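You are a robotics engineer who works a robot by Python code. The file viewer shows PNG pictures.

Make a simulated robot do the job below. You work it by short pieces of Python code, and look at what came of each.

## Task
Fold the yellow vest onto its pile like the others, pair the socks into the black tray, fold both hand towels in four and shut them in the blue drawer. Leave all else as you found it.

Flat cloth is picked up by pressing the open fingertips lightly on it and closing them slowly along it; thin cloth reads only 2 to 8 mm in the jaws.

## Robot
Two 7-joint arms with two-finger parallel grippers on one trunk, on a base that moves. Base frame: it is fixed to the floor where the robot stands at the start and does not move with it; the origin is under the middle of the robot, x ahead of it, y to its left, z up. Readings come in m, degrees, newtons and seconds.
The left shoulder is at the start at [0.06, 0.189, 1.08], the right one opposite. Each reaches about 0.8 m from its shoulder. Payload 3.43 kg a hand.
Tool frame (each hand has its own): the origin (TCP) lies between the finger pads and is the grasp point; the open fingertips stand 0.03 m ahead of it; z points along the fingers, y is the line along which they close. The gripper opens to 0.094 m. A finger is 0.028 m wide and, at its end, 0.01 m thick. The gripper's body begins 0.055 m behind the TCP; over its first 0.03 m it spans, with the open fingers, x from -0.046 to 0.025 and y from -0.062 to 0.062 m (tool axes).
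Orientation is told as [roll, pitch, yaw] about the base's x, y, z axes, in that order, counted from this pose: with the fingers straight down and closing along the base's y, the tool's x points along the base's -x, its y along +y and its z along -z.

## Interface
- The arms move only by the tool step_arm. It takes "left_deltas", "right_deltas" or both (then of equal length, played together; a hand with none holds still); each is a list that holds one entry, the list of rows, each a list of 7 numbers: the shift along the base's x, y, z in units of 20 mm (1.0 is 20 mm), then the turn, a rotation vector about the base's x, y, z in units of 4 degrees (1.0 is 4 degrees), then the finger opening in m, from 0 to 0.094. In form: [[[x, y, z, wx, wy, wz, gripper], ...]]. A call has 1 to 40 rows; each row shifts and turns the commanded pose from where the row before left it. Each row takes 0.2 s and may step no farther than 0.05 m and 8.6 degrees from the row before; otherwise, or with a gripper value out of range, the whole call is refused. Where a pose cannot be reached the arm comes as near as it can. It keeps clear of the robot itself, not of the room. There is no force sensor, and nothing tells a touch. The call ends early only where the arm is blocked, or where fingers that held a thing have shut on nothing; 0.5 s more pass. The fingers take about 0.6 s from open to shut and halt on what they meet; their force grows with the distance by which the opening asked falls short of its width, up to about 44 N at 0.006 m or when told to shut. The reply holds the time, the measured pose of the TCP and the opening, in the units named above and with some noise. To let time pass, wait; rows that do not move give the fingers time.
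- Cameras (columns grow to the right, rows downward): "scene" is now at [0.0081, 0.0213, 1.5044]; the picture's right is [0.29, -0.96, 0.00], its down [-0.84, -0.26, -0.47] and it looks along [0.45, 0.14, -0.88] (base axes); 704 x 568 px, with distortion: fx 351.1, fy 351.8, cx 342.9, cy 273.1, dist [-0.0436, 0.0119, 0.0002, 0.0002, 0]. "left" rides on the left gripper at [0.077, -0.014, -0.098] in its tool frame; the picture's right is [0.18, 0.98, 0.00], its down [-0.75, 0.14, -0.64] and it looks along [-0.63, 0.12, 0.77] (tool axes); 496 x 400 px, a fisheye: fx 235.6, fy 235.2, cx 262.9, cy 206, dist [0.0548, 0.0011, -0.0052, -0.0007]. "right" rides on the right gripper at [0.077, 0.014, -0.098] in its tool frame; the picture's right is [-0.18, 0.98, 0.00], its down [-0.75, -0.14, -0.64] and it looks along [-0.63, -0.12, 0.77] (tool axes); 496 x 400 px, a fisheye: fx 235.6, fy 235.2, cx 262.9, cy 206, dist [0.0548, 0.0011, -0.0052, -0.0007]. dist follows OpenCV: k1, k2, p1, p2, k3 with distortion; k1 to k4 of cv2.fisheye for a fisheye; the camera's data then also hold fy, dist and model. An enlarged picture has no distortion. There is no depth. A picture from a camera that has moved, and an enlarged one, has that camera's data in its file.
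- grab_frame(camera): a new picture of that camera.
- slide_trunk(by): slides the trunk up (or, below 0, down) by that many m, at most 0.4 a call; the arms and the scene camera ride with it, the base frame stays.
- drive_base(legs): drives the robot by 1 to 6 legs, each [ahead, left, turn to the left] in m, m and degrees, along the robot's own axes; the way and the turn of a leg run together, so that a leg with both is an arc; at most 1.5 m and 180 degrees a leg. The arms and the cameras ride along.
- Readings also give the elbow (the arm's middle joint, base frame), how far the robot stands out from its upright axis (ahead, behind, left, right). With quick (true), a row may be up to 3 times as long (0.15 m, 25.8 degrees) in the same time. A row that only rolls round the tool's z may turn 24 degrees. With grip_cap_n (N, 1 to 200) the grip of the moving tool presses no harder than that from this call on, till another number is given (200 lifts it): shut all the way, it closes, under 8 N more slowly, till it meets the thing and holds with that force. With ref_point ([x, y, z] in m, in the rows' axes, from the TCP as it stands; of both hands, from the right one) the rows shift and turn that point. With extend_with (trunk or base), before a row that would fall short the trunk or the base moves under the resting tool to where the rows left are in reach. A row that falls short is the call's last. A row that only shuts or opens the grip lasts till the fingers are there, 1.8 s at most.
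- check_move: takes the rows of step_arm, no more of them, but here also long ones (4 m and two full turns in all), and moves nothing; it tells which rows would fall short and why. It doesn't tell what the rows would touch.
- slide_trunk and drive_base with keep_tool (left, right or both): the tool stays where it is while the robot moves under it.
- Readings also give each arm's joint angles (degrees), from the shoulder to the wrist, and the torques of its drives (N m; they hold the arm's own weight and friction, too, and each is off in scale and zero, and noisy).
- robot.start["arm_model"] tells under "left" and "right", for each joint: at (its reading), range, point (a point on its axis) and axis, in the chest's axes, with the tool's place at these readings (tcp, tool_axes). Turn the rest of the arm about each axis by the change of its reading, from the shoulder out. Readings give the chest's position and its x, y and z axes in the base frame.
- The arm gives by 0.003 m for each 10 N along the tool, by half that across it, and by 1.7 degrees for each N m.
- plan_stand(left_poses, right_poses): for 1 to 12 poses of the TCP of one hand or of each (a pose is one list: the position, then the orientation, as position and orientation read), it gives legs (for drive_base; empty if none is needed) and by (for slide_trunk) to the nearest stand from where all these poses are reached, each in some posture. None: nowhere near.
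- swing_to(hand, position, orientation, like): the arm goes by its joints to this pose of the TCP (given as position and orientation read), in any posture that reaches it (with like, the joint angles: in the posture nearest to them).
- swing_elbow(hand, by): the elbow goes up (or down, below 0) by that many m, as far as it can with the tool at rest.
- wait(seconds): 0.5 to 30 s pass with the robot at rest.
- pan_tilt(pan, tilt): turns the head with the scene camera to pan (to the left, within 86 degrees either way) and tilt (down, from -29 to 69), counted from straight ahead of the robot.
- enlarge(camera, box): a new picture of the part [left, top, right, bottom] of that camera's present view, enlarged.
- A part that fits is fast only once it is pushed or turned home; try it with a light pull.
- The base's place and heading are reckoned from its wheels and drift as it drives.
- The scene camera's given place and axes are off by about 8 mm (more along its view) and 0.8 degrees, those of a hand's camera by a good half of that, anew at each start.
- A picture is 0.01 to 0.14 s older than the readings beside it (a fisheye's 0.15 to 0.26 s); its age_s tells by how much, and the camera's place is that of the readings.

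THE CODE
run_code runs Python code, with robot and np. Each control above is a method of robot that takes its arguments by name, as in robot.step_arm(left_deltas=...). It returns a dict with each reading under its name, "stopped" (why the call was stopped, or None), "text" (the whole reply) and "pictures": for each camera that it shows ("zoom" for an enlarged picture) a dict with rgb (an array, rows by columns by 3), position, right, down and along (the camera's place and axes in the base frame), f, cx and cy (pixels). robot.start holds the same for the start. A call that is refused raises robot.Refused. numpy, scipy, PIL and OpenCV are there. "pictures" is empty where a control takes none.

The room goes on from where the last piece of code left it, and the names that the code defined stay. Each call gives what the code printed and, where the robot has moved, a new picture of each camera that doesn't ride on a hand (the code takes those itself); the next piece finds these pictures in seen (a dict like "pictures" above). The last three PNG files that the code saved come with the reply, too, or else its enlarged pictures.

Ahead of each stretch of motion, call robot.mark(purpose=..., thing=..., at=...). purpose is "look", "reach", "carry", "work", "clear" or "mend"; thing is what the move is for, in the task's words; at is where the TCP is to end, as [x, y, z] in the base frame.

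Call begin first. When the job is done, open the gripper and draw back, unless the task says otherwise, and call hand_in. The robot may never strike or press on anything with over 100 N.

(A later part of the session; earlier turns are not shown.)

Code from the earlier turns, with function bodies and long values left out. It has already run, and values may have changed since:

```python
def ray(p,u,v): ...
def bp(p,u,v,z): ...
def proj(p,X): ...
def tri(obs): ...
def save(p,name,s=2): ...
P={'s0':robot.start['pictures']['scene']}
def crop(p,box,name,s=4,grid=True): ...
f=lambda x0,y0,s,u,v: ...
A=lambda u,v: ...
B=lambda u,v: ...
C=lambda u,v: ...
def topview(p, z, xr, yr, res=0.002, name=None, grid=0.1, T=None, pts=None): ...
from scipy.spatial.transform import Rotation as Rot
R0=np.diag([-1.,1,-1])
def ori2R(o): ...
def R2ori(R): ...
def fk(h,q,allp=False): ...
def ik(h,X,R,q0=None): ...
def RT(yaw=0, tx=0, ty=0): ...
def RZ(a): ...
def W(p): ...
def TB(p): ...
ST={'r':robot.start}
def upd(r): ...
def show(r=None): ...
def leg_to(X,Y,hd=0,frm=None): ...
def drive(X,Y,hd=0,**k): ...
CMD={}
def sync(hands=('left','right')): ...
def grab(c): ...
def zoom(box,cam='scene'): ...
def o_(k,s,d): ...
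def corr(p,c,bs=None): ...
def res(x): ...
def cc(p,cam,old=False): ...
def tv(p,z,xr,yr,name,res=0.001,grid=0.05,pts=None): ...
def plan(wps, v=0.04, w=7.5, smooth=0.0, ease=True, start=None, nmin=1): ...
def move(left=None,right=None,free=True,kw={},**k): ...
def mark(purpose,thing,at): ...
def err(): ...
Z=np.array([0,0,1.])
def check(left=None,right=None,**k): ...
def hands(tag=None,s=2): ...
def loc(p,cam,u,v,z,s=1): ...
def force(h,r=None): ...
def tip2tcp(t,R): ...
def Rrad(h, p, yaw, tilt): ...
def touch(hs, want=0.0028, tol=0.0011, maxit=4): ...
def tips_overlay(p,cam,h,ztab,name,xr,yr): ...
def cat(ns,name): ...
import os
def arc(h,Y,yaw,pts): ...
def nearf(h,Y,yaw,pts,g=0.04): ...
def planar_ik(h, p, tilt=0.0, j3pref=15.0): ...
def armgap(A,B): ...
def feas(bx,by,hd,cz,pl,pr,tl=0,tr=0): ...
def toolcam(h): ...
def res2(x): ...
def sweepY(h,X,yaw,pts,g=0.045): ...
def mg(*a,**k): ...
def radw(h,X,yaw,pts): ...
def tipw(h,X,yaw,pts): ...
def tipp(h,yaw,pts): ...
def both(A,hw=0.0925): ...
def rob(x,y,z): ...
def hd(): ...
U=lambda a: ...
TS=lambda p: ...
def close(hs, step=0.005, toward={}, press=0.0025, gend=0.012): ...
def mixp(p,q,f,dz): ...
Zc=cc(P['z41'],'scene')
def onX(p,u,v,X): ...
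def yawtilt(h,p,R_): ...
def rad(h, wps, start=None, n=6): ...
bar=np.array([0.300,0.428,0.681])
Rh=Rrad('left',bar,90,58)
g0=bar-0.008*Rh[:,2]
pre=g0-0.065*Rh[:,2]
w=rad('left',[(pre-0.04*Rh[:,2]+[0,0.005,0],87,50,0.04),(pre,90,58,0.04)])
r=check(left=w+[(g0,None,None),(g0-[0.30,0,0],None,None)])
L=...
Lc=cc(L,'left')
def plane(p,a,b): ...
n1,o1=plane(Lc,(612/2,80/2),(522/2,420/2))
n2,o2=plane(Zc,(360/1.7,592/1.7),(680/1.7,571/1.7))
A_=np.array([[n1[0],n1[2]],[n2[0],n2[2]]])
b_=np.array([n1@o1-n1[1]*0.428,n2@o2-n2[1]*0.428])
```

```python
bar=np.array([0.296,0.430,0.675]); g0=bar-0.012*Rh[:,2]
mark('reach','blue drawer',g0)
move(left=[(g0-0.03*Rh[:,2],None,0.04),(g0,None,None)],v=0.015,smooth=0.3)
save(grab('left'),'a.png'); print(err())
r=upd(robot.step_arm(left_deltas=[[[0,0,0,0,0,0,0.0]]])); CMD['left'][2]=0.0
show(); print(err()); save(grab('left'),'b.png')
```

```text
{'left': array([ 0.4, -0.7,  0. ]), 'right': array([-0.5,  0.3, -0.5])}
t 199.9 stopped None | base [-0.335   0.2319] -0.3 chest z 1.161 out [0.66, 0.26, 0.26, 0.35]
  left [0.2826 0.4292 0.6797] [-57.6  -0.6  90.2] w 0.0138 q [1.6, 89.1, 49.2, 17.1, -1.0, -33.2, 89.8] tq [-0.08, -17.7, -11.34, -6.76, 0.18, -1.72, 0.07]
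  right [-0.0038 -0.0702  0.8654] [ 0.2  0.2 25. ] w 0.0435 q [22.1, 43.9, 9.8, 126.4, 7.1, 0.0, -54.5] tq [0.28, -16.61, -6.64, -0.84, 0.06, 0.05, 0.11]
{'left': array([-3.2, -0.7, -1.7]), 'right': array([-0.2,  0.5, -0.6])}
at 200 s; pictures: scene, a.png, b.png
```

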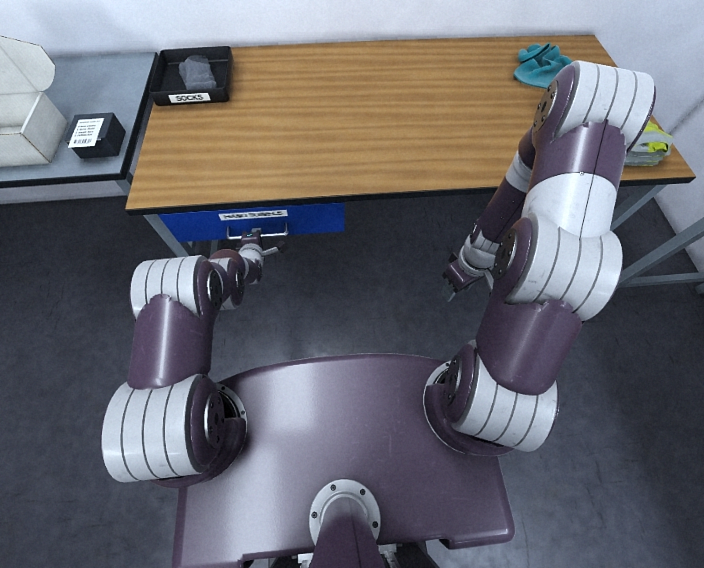

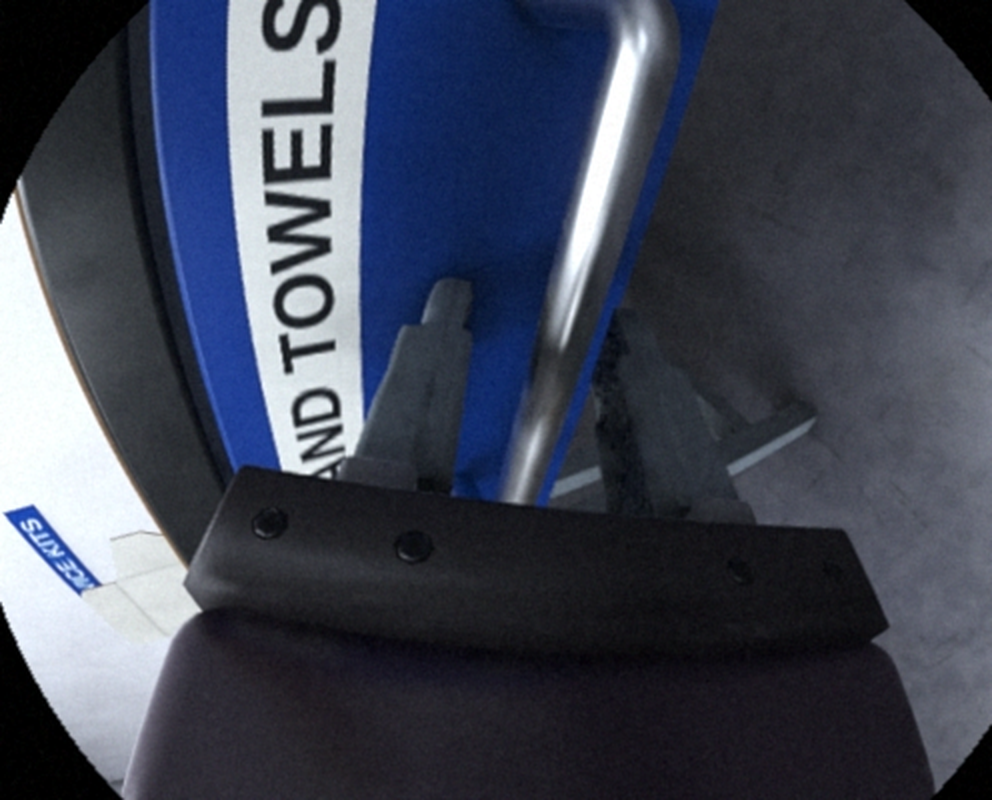

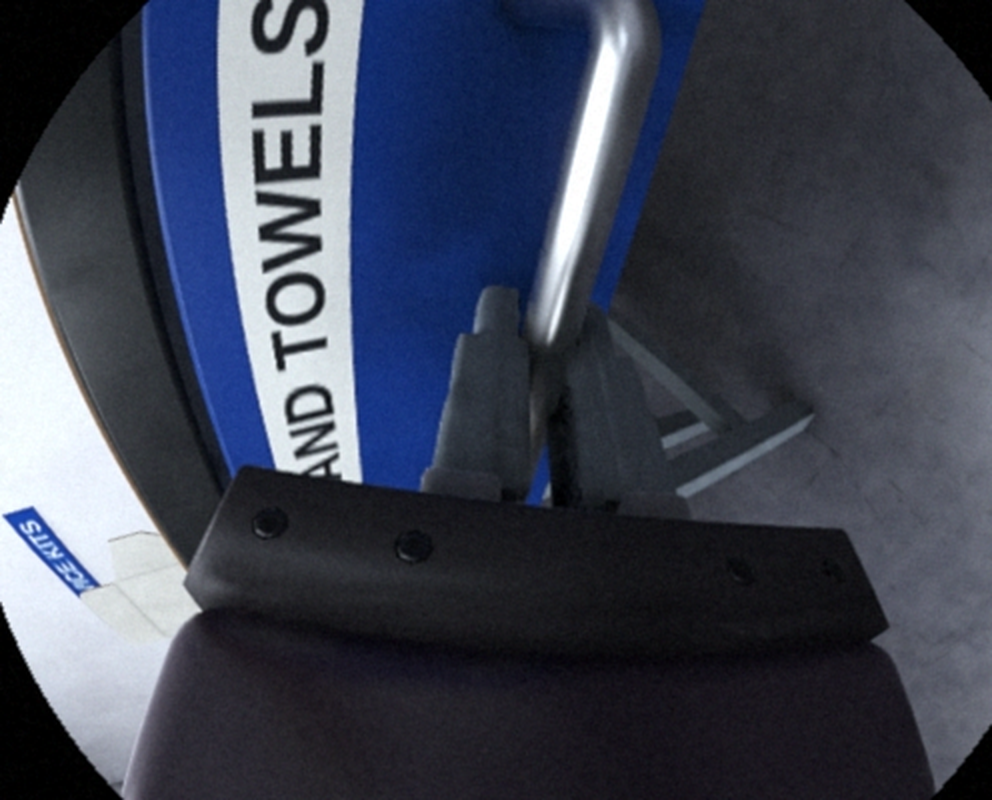

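```python
sync(); g1=CMD['left'][0].copy()
mark('work','blue drawer',g1+[-0.28,0,0])
move(left=[(g1+[-0.20,0.0018,-0.001],None,None)],v=0.02,free=False); show(); print(err())
save(zoom([140,180,380,340]),'a.png',1.6)
```

```text
t 202.7 stopped None | base [-0.335   0.2319] -0.3 chest z 1.1611 out [0.46, 0.26, 0.26, 0.35]
  left [0.088  0.4326 0.6819] [-58.2  -0.6  90.3] w 0.0138 q [4.0, 68.1, 85.8, 33.3, -2.9, -65.5, 88.9] tq [-0.29, -7.27, -0.45, 0.89, -0.21, 0.12, 0.15]
  right [-0.004  -0.0703  0.8652] [ 0.2  0.2 25. ] w 0.0435 q [22.1, 43.9, 9.9, 126.3, 7.1, 0.0, -54.5] tq [-0.3, -15.94, -7.16, -1.16, 0.07, 0.21, 0.14]
{'left': array([5.4, 1.6, 3.2]), 'right': array([-0.2, -0.1, -0.2])}
at 203 s; pictures: scene, a.png
```

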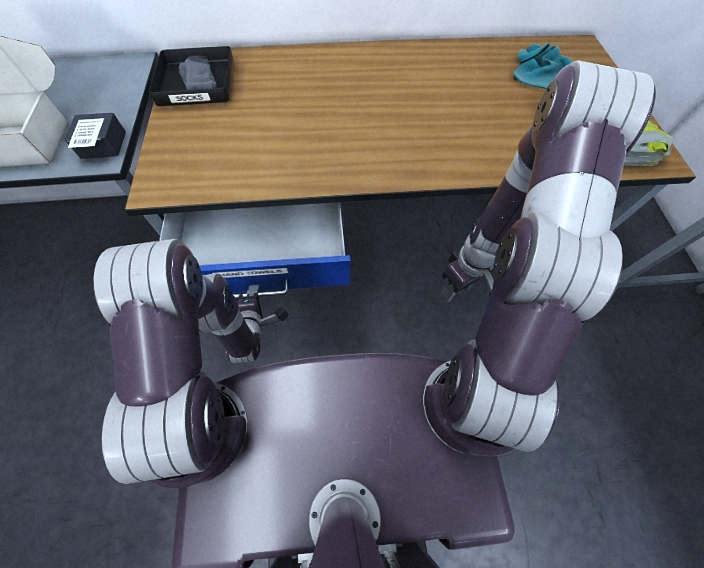

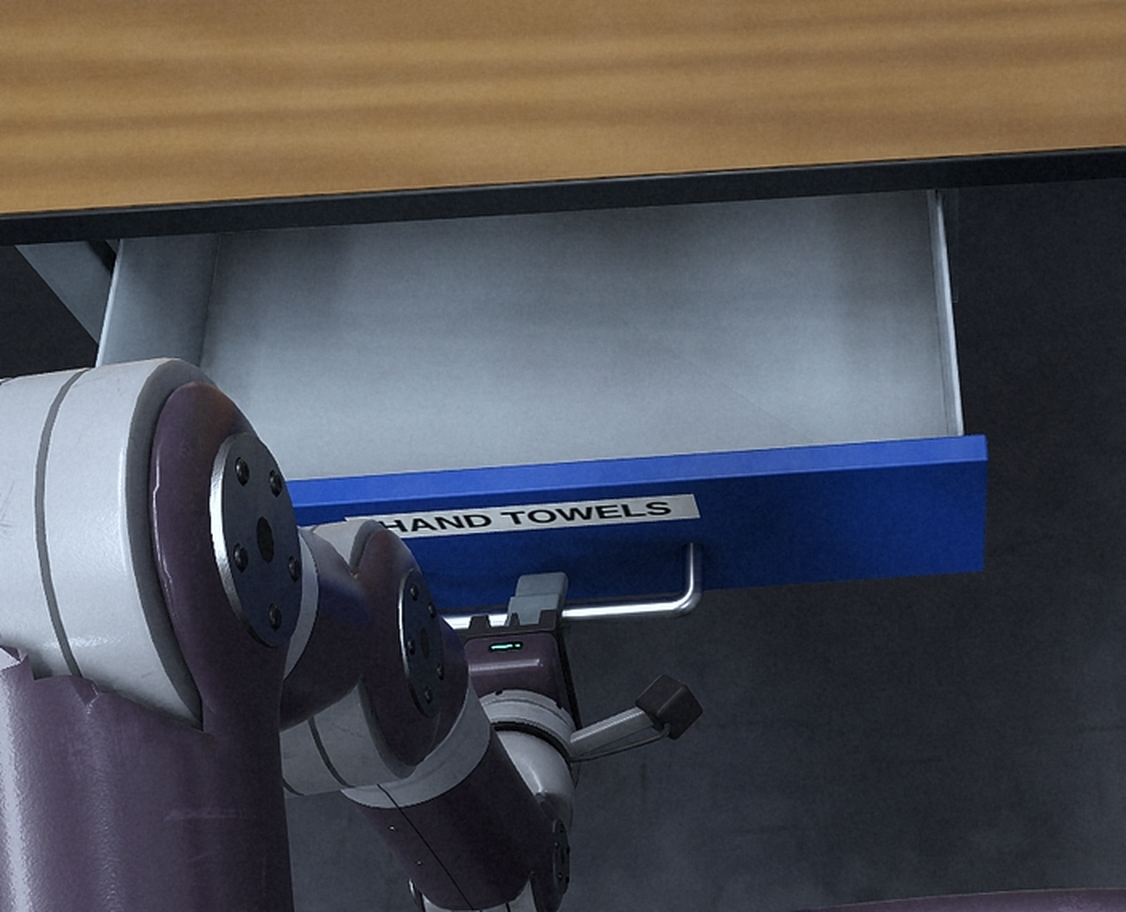

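```python
for d in [0.235,0.27,0.30]:
    move(left=[(g1+[-d,0.009*d+0.001,0.0],None,None)],v=0.018,free=False); e=err()['left']; print(d,e,ST['r']['left_joint torques'])
    if e[0]>11: break
P['z43']=zoom([130,180,380,360]); save(P['z43'],'a.png',1.6)
```

```text
0.235 [4.2 0.8 2.7] [0.36, -7.67, -1.21, 0.39, -0.73, -0.41, 0.11]
0.27 [3.9 1.  3. ] [0.13, -7.54, -0.28, 1.47, -0.63, -0.2, 0.11]
0.3 [3.7 1.1 3.7] [-0.48, -5.43, 1.36, 2.21, 0.11, 0.42, 0.22]
at 205 s; pictures: scene, a.png
```

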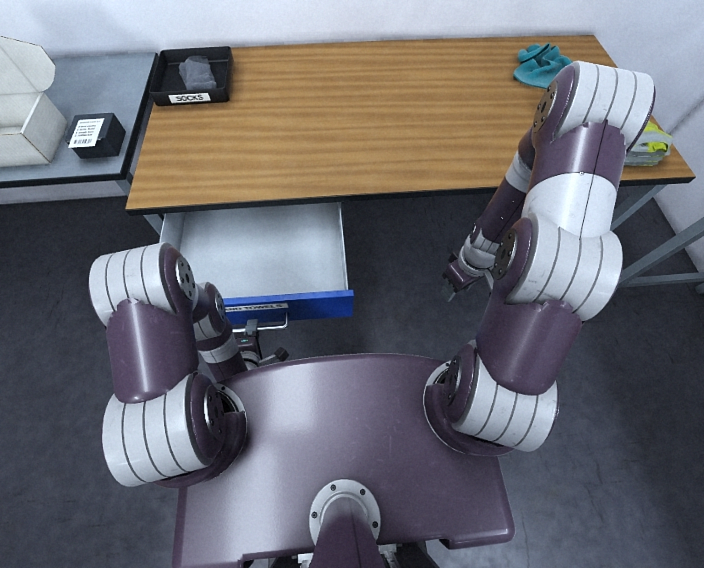

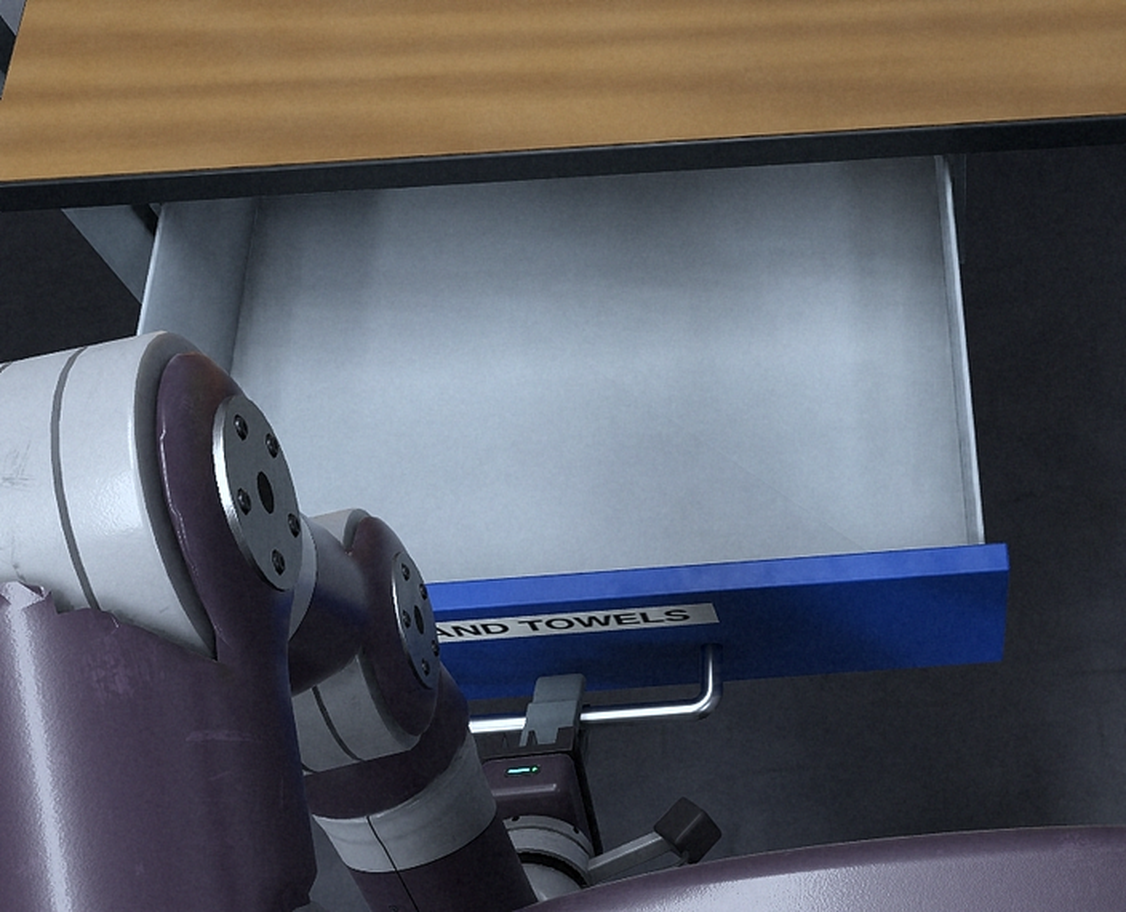

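```python
mark('clear','blue drawer',[-0.01,0.54,0.88])
sync(); a=CMD['left'][0].copy()
move(left=[(None,None,0.04)],free=False)
w=rad('left',[(a-0.04*Rh[:,2],90,56,0.04),([-0.065,0.47,0.79],80,28,0.045),([-0.01,0.54,0.88],70,0,0.045)])
r=check(left=w,smooth=0.5)
if 'every row' in r['text']: move(left=w,smooth=0.5); show()
P['z44']=zoom([130,180,380,360])
tv(cc(P['z44'],'scene'),0.76,(-0.1,0.45),(0.05,0.8),'a.png',res=0.0007)
tv(cc(P['z32t'],'scene'),0.804,(0.65,1.1),(-0.85,-0.42),'b.png',res=0.0006)
tv(cc(P['z1b'],'scene',True),0.804,(0.65,1.1),(-0.85,-0.42),'d.png',res=0.0006)
cat(['b.png','d.png'],'b.png'); os.remove('d.png')
```

```text
11 rows: left hand would fall short: row 6, 7, 8, 9, 10, 11 (row 6: the arm would meet the robot's body; short by 0.023 m and 7.0 degrees; another posture of the arm reaches the last pose; with extend_with the robot looks for a place from which the rows are in reach)
    left at [-0.0621  0.4695  0.7865]
at 206 s; pictures: scene, a.png, b.png
```

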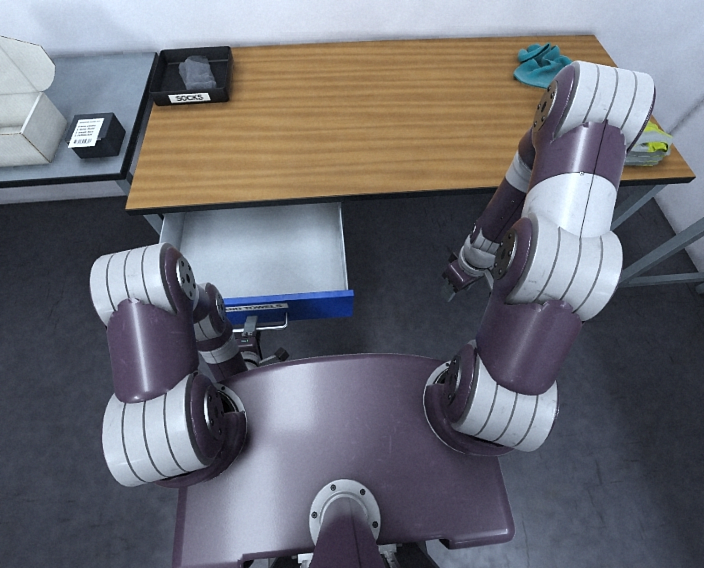

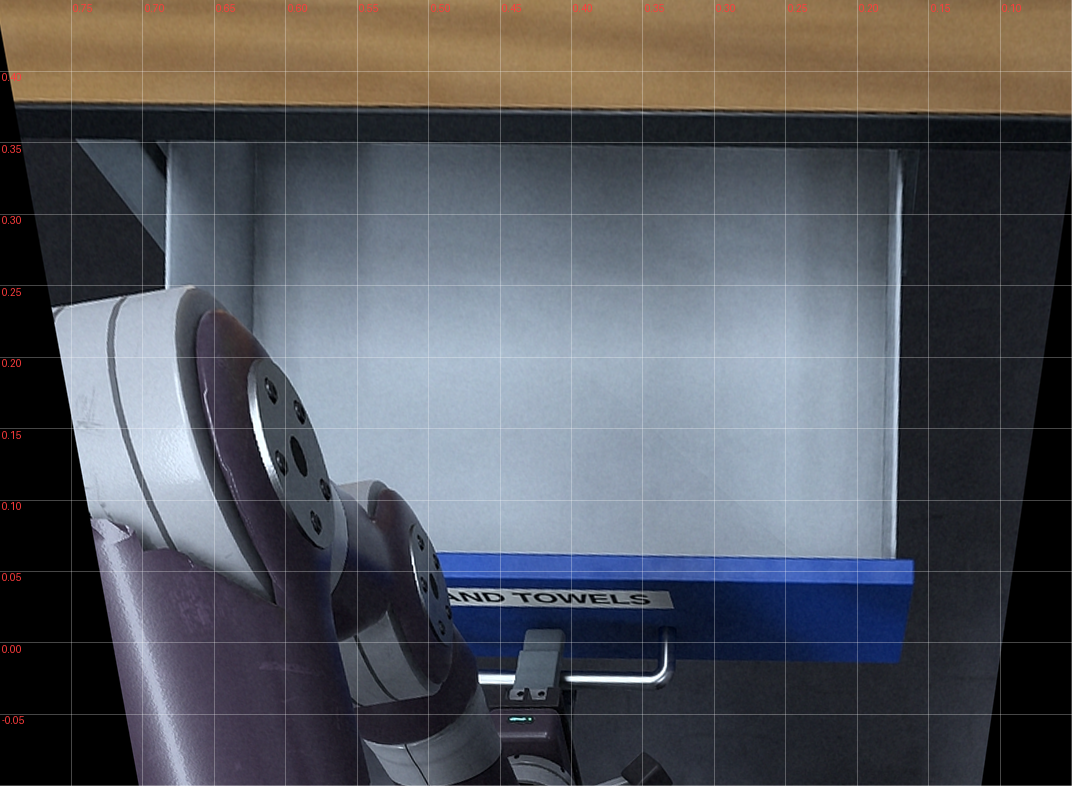

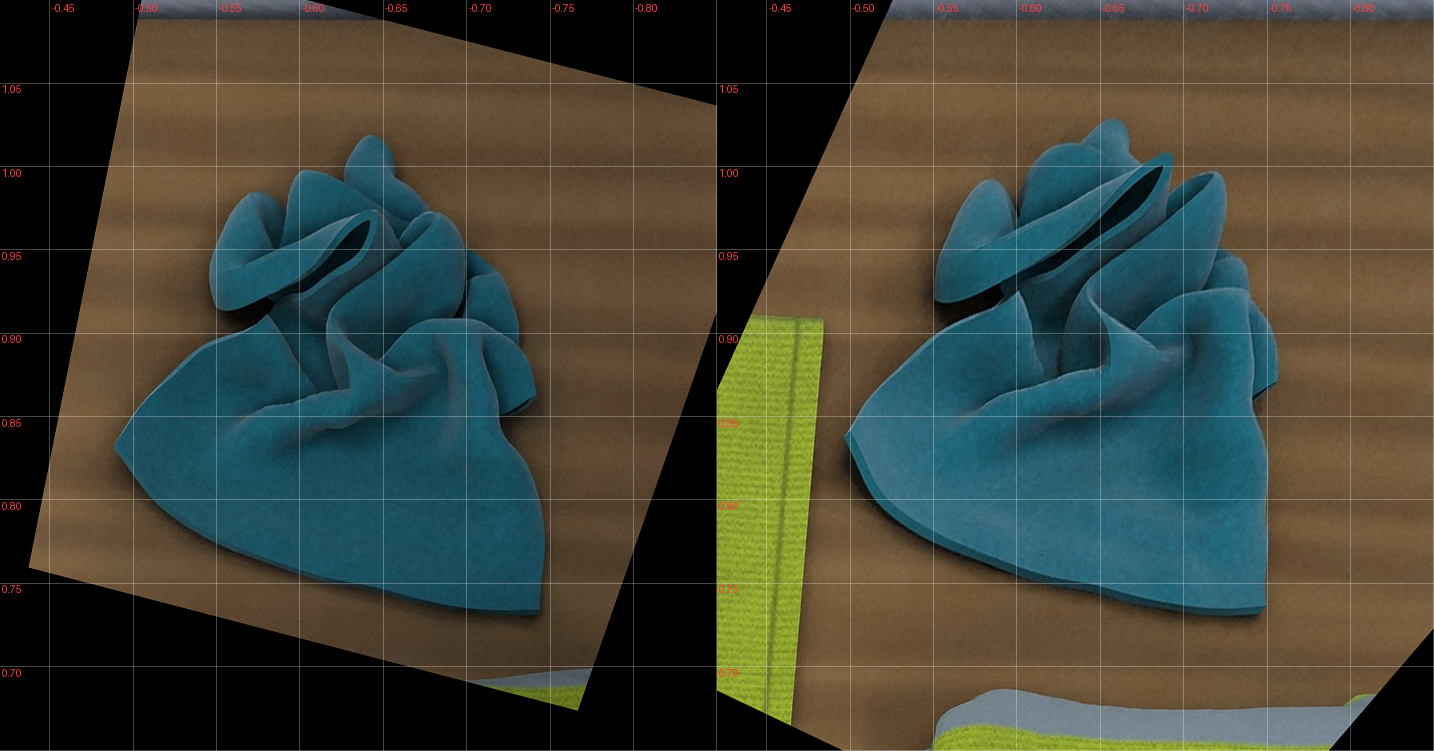

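```python
w=[(a-0.04*Rh[:,2],None,0.04)]
r=check(left=w)
if 'every row' in r['text']:
    move(left=w,v=0.02)
    r=upd(robot.slide_trunk(by=0.15)); sync()
    p=CMD['left'][0]
    w=rad('left',[(p+[0.03,0.01,0.03],88,45,0.05),(rob(0.36,0.30,1.0),70,0,0.055)])
    wr=[(rob(0.33,-0.30,1.02),RT(25+(65)*f),0.055) for f in np.linspace(0,1,13)[1:]]
    r=check(left=w,right=wr,smooth=0.5)
    if 'every row' in r['text']: move(left=w,right=wr,smooth=0.5)
show()
```

```text
2 rows: every row is in reach
13 rows: every row is in reach
t 213.8 stopped None | base [-0.335   0.2319] -0.3 chest z 1.3143 out [0.42, 0.26, 0.35, 0.4]
  left [0.0269 0.5296 1.0001] [ 0.  -0.2 70.1] w 0.0552 q [20.5, 43.4, 18.6, 114.2, -1.3, 3.5, 51.1] tq [0.27, -12.34, -7.31, -1.2, 0.02, 0.05, 0.08]
  right [-0.0059 -0.0702  1.0207] [ 0.1  0.  90.2] w 0.0546 q [22.3, 31.8, 29.8, 115.1, -0.4, 3.4, -112.4] tq [0.29, -14.7, -7.25, -1.42, 0.08, 0.14, 0.12]
at 214 s; pictures: scene
```

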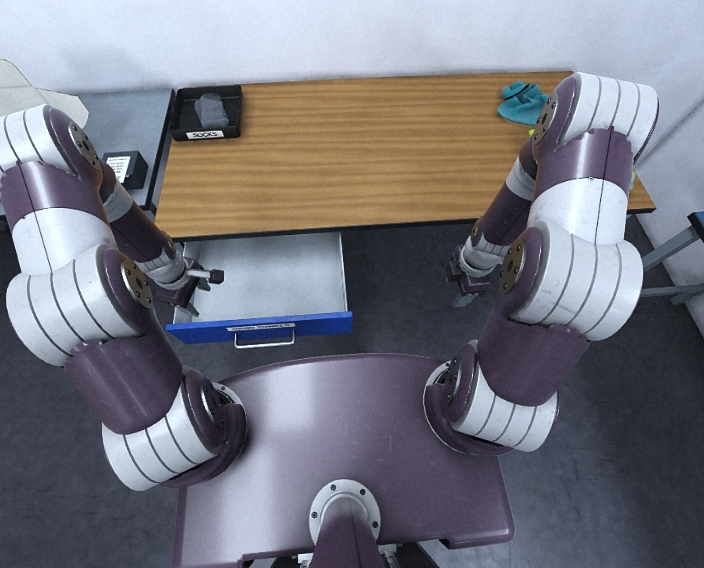

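```python
P['z45']=zoom([150,215,380,365])
mark('reach','teal hand towel',[0.75,-0.72,0.9])
r=drive(0.27,-0.46,-20); show()
P['s46']=grab('scene'); L,R=hands('46')
```

```text
t 218.6 stopped None | base [ 0.2813 -0.4747] -19.6 chest z 1.3142 out [0.42, 0.26, 0.35, 0.4]
  left [ 0.721  -0.3114  1.0005] [-0.  -0.2 50.8] w 0.0552 q [20.5, 43.3, 18.7, 114.4, -1.3, 3.4, 51.2] tq [0.53, -11.66, -7.58, -1.44, -0.04, 0.16, 0.07]
  right [ 0.491  -0.8665  1.0202] [ 0.2 -0.1 70.8] w 0.0546 q [22.4, 31.7, 29.8, 115.2, 0.0, 3.3, -112.8] tq [-0.61, -14.83, -7.53, -1.18, 0.04, 0.08, 0.13]
at 219 s; pictures: scene, b.png, c.png
```

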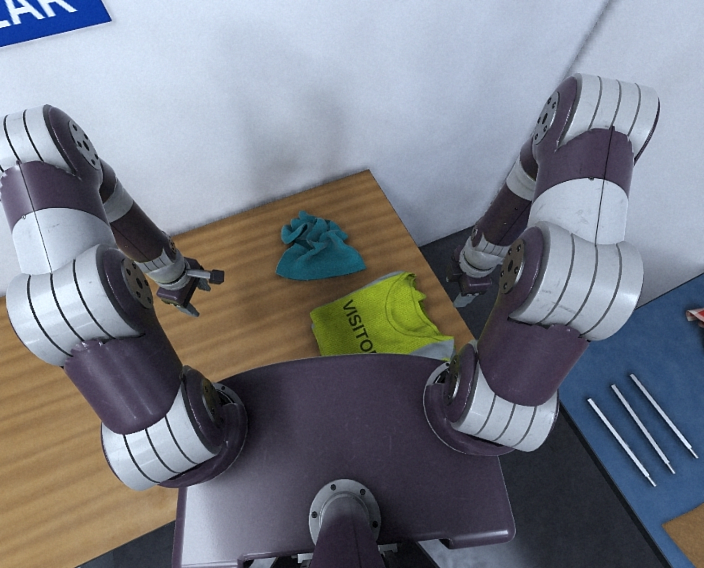

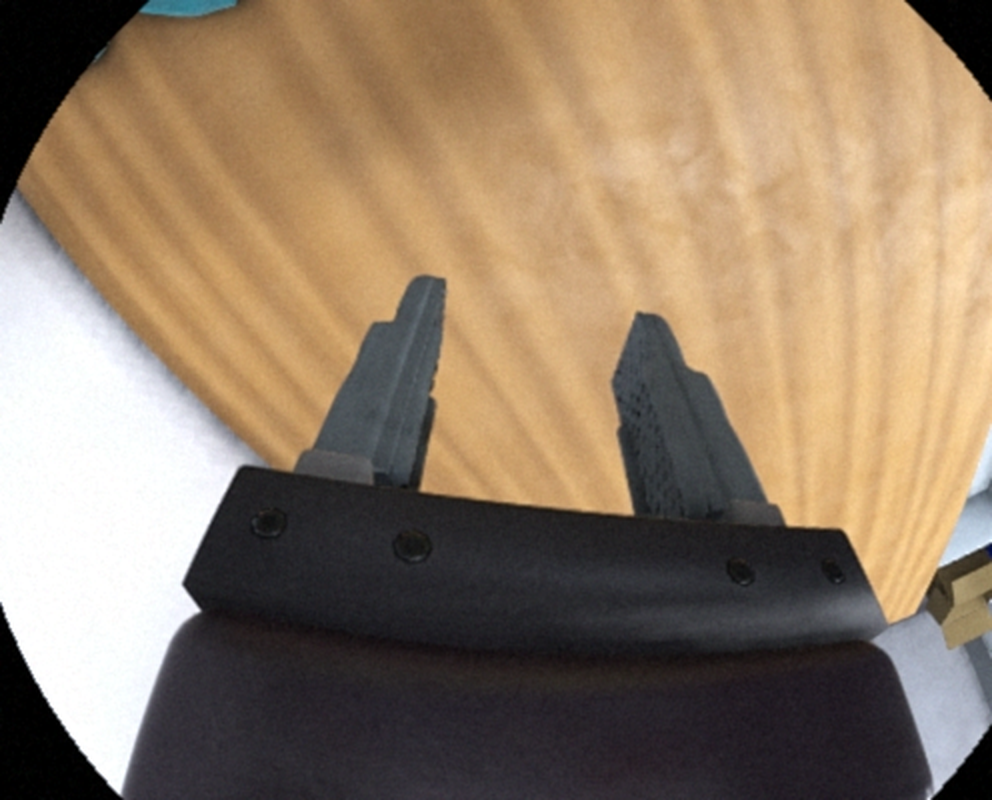

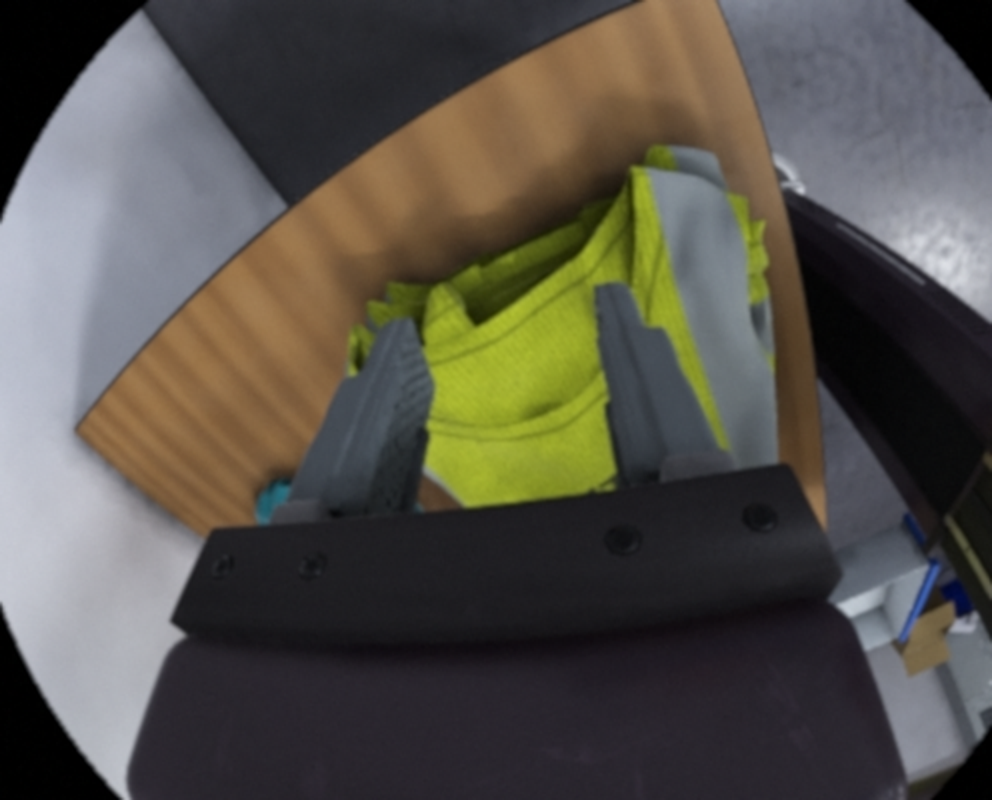

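```python
P['z46']=zoom([260,195,390,300]); save(P['z46'],'a.png',1.6)
tv(cc(P['z46'],'scene'),0.805,(0.63,1.08),(-0.85,-0.42),'b.png',res=0.0005)
```

```text
at 219 s; pictures: a.png, b.png
```

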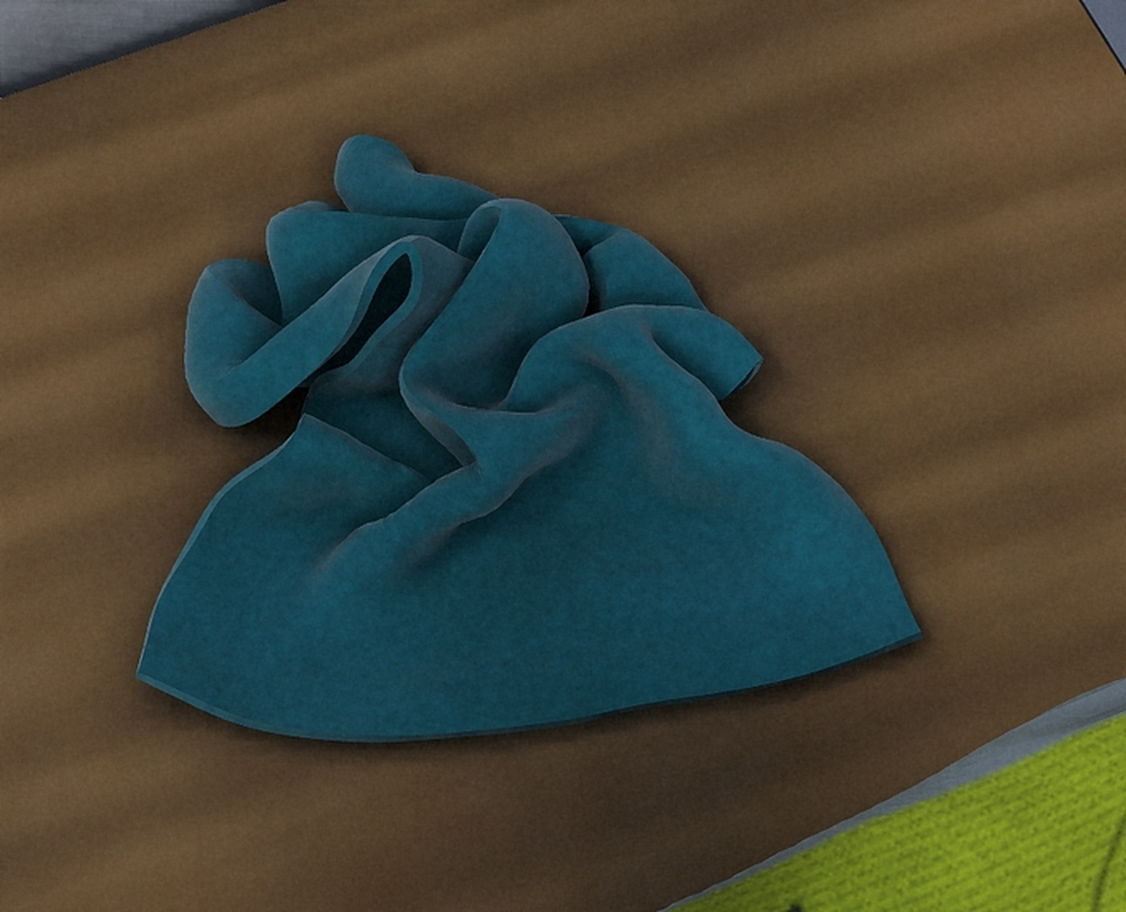

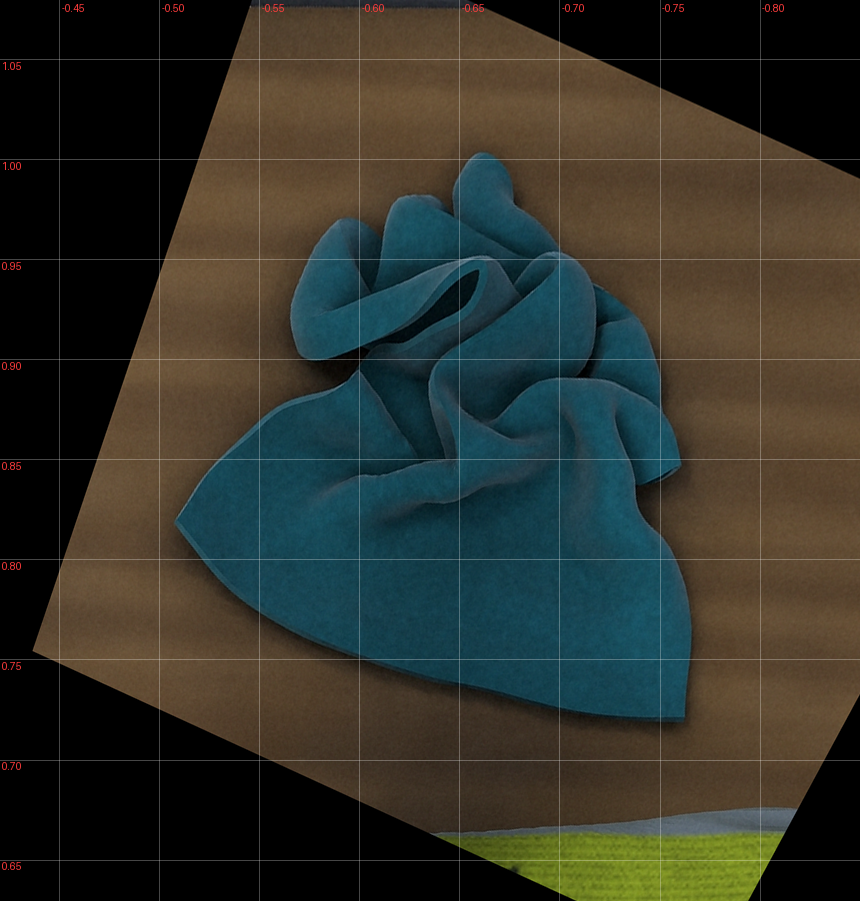

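```python
tl=np.array([0.805,-0.531,0]);tr=np.array([0.731,-0.740,0])
sync()
def tcp_of(h,t,yaw,tilt): return tip2tcp(t,Rrad(h,t,yaw,tilt))
wl=rad('left',[(tl+[-0.01,0.03,0.93],42,2,0.05),(tcp_of('left',tl+Z*0.86,38.5,3),38.5,3,0.05),(tcp_of('left',tl+Z*0.828,38.5,3),38.5,3,0.05)])
wr=rad('right',[(tr+[-0.03,-0.02,0.96],86,2,0.05),(tcp_of('right',tr+Z*0.88,88,3),88,3,0.05),(tcp_of('right',tr+Z*0.825,88,3),88,3,0.05)])
r=check(left=wl+[(wl[-1][0]-Z*0.028,None,None)],right=wr+[(wr[-1][0]-Z*0.025,None,None)],smooth=0.5)
if 'every row' in r['text']:
    mark('reach','teal hand towel',tr+Z*0.835)
    move(left=wl,right=wr,smooth=0.5); show()
    L,R=hands('47')
    tips_overlay(L,'left','left',0.808,'a.png',0.1,0.12); tips_overlay(R,'right','right',0.807,'d.png',0.1,0.12)
    cat(['a.png','d.png'],'a.png'); os.remove('d.png')
```

```text
12 rows: every row is in reach
t 221.8 stopped None | base [ 0.2811 -0.4742] -19.5 chest z 1.3143 out [0.57, 0.26, 0.26, 0.27]
  left [ 0.8038 -0.5293  0.857 ] [-2.6 -1.2 38.6] w 0.0492 q [-8.5, 81.0, 9.1, 69.2, -0.2, 17.7, 66.9] tq [0.41, -16.16, -9.11, -2.5, 0.03, 0.0, 0.06]
  right [ 0.7299 -0.739   0.855 ] [-3.   0.4 88. ] w 0.0516 q [-11.2, 78.7, 16.1, 62.5, -0.2, 19.5, -96.3] tq [0.22, -22.73, -8.89, -2.82, 0.11, 0.06, 0.05]
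at 222 s; pictures: scene, b.png, c.png, a.png
```

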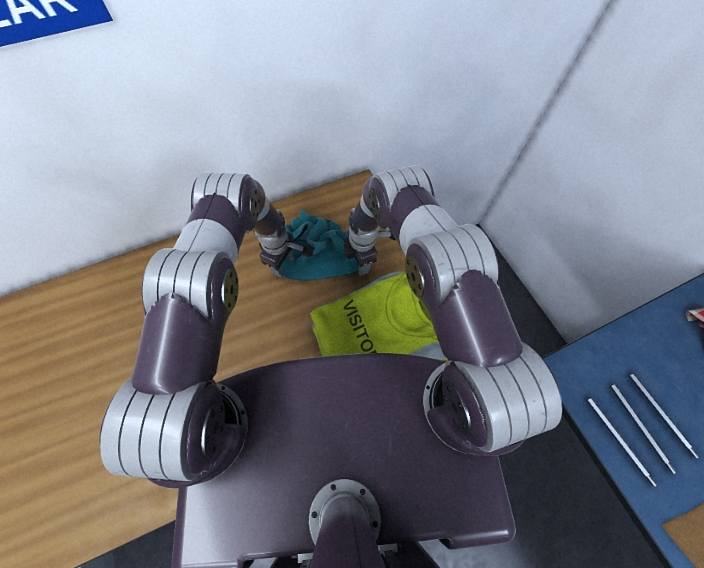

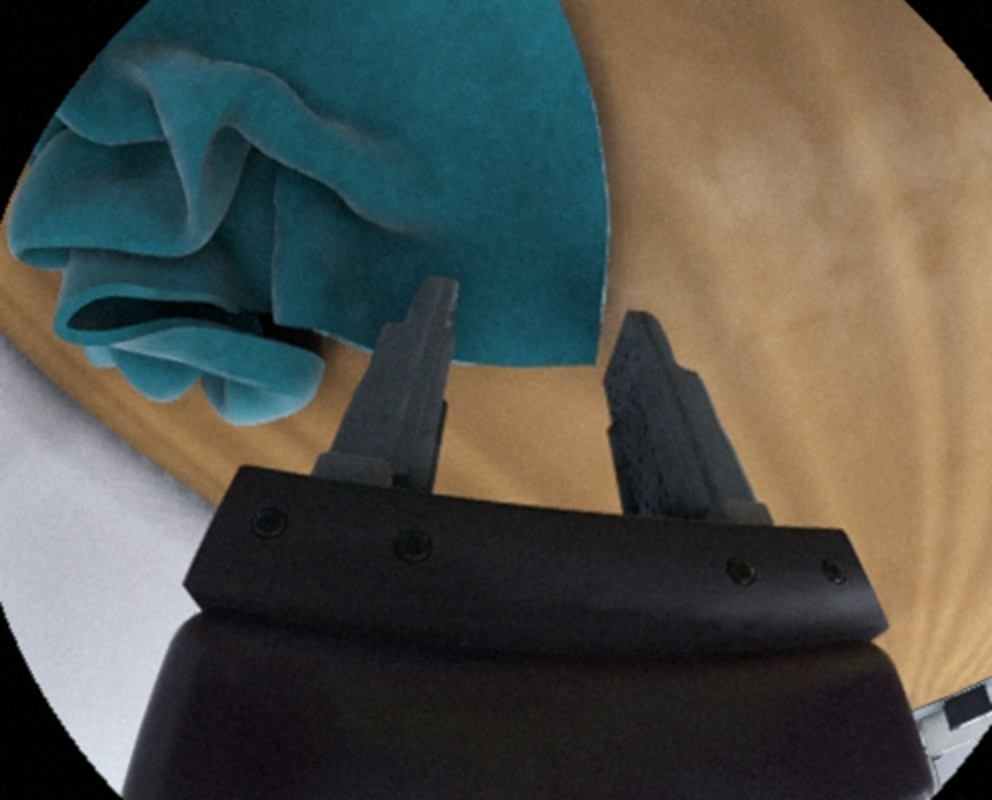

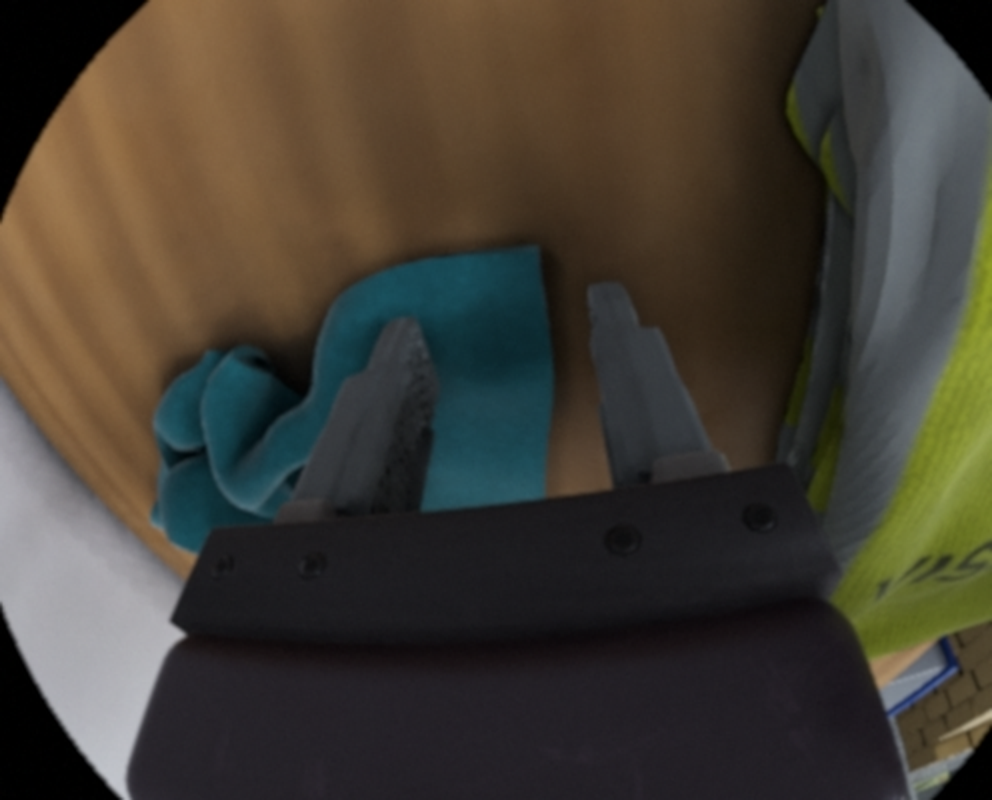

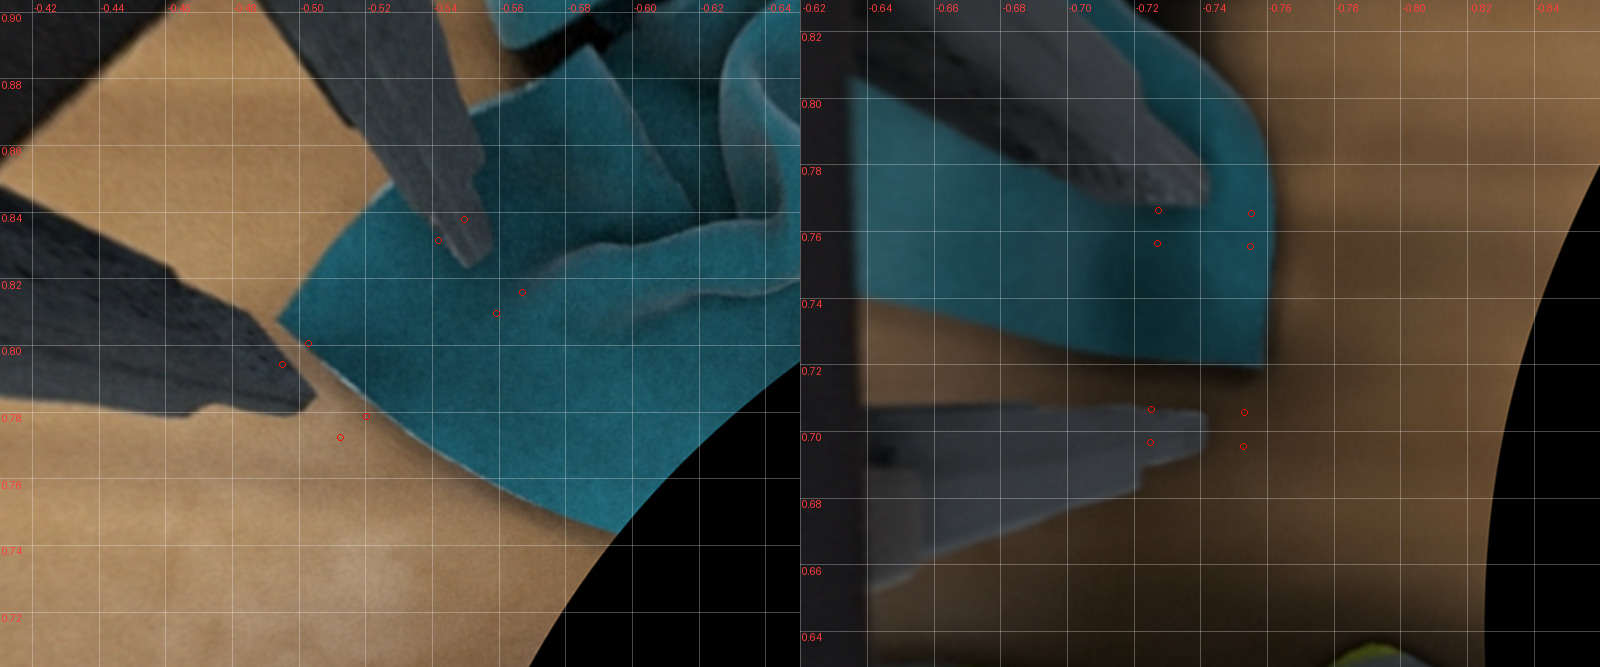

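```python
tl=tl+0.009*np.array([-0.62,0.78,0])
pl=tcp_of('left',tl,38.5,3)*[1,1,0]; pr=tcp_of('right',tr,88,3)*[1,1,0]
move(left=[(pl+Z*0.85,None,None),(pl+Z*0.831,None,None)],right=[(pr+Z*0.85,None,None),(pr+Z*0.833,None,None)],v=0.01)
touch(['left','right'],want=0.0024)
mark('work','teal hand towel',pr+Z*0.835)
close(['left','right'],step=0.006)
L,R=hands('48'); save(zoom([250,195,400,300]),'a.png',1.6)
```

```text
give mm {'left': np.float64(0.0), 'right': np.float64(1.1)} z {'left': 0.831, 'right': 0.8341}
  give mm {'left': np.float64(1.3), 'right': np.float64(3.5)} z {'left': 0.8293, 'right': 0.8335}
closed {'left': 0.0045, 'right': 0.0045} None {'left': array([-0.8,  0.2,  1.8]), 'right': array([1.5, 0.2, 4.3])}
at 234 s; pictures: scene, b.png, c.png, a.png
```

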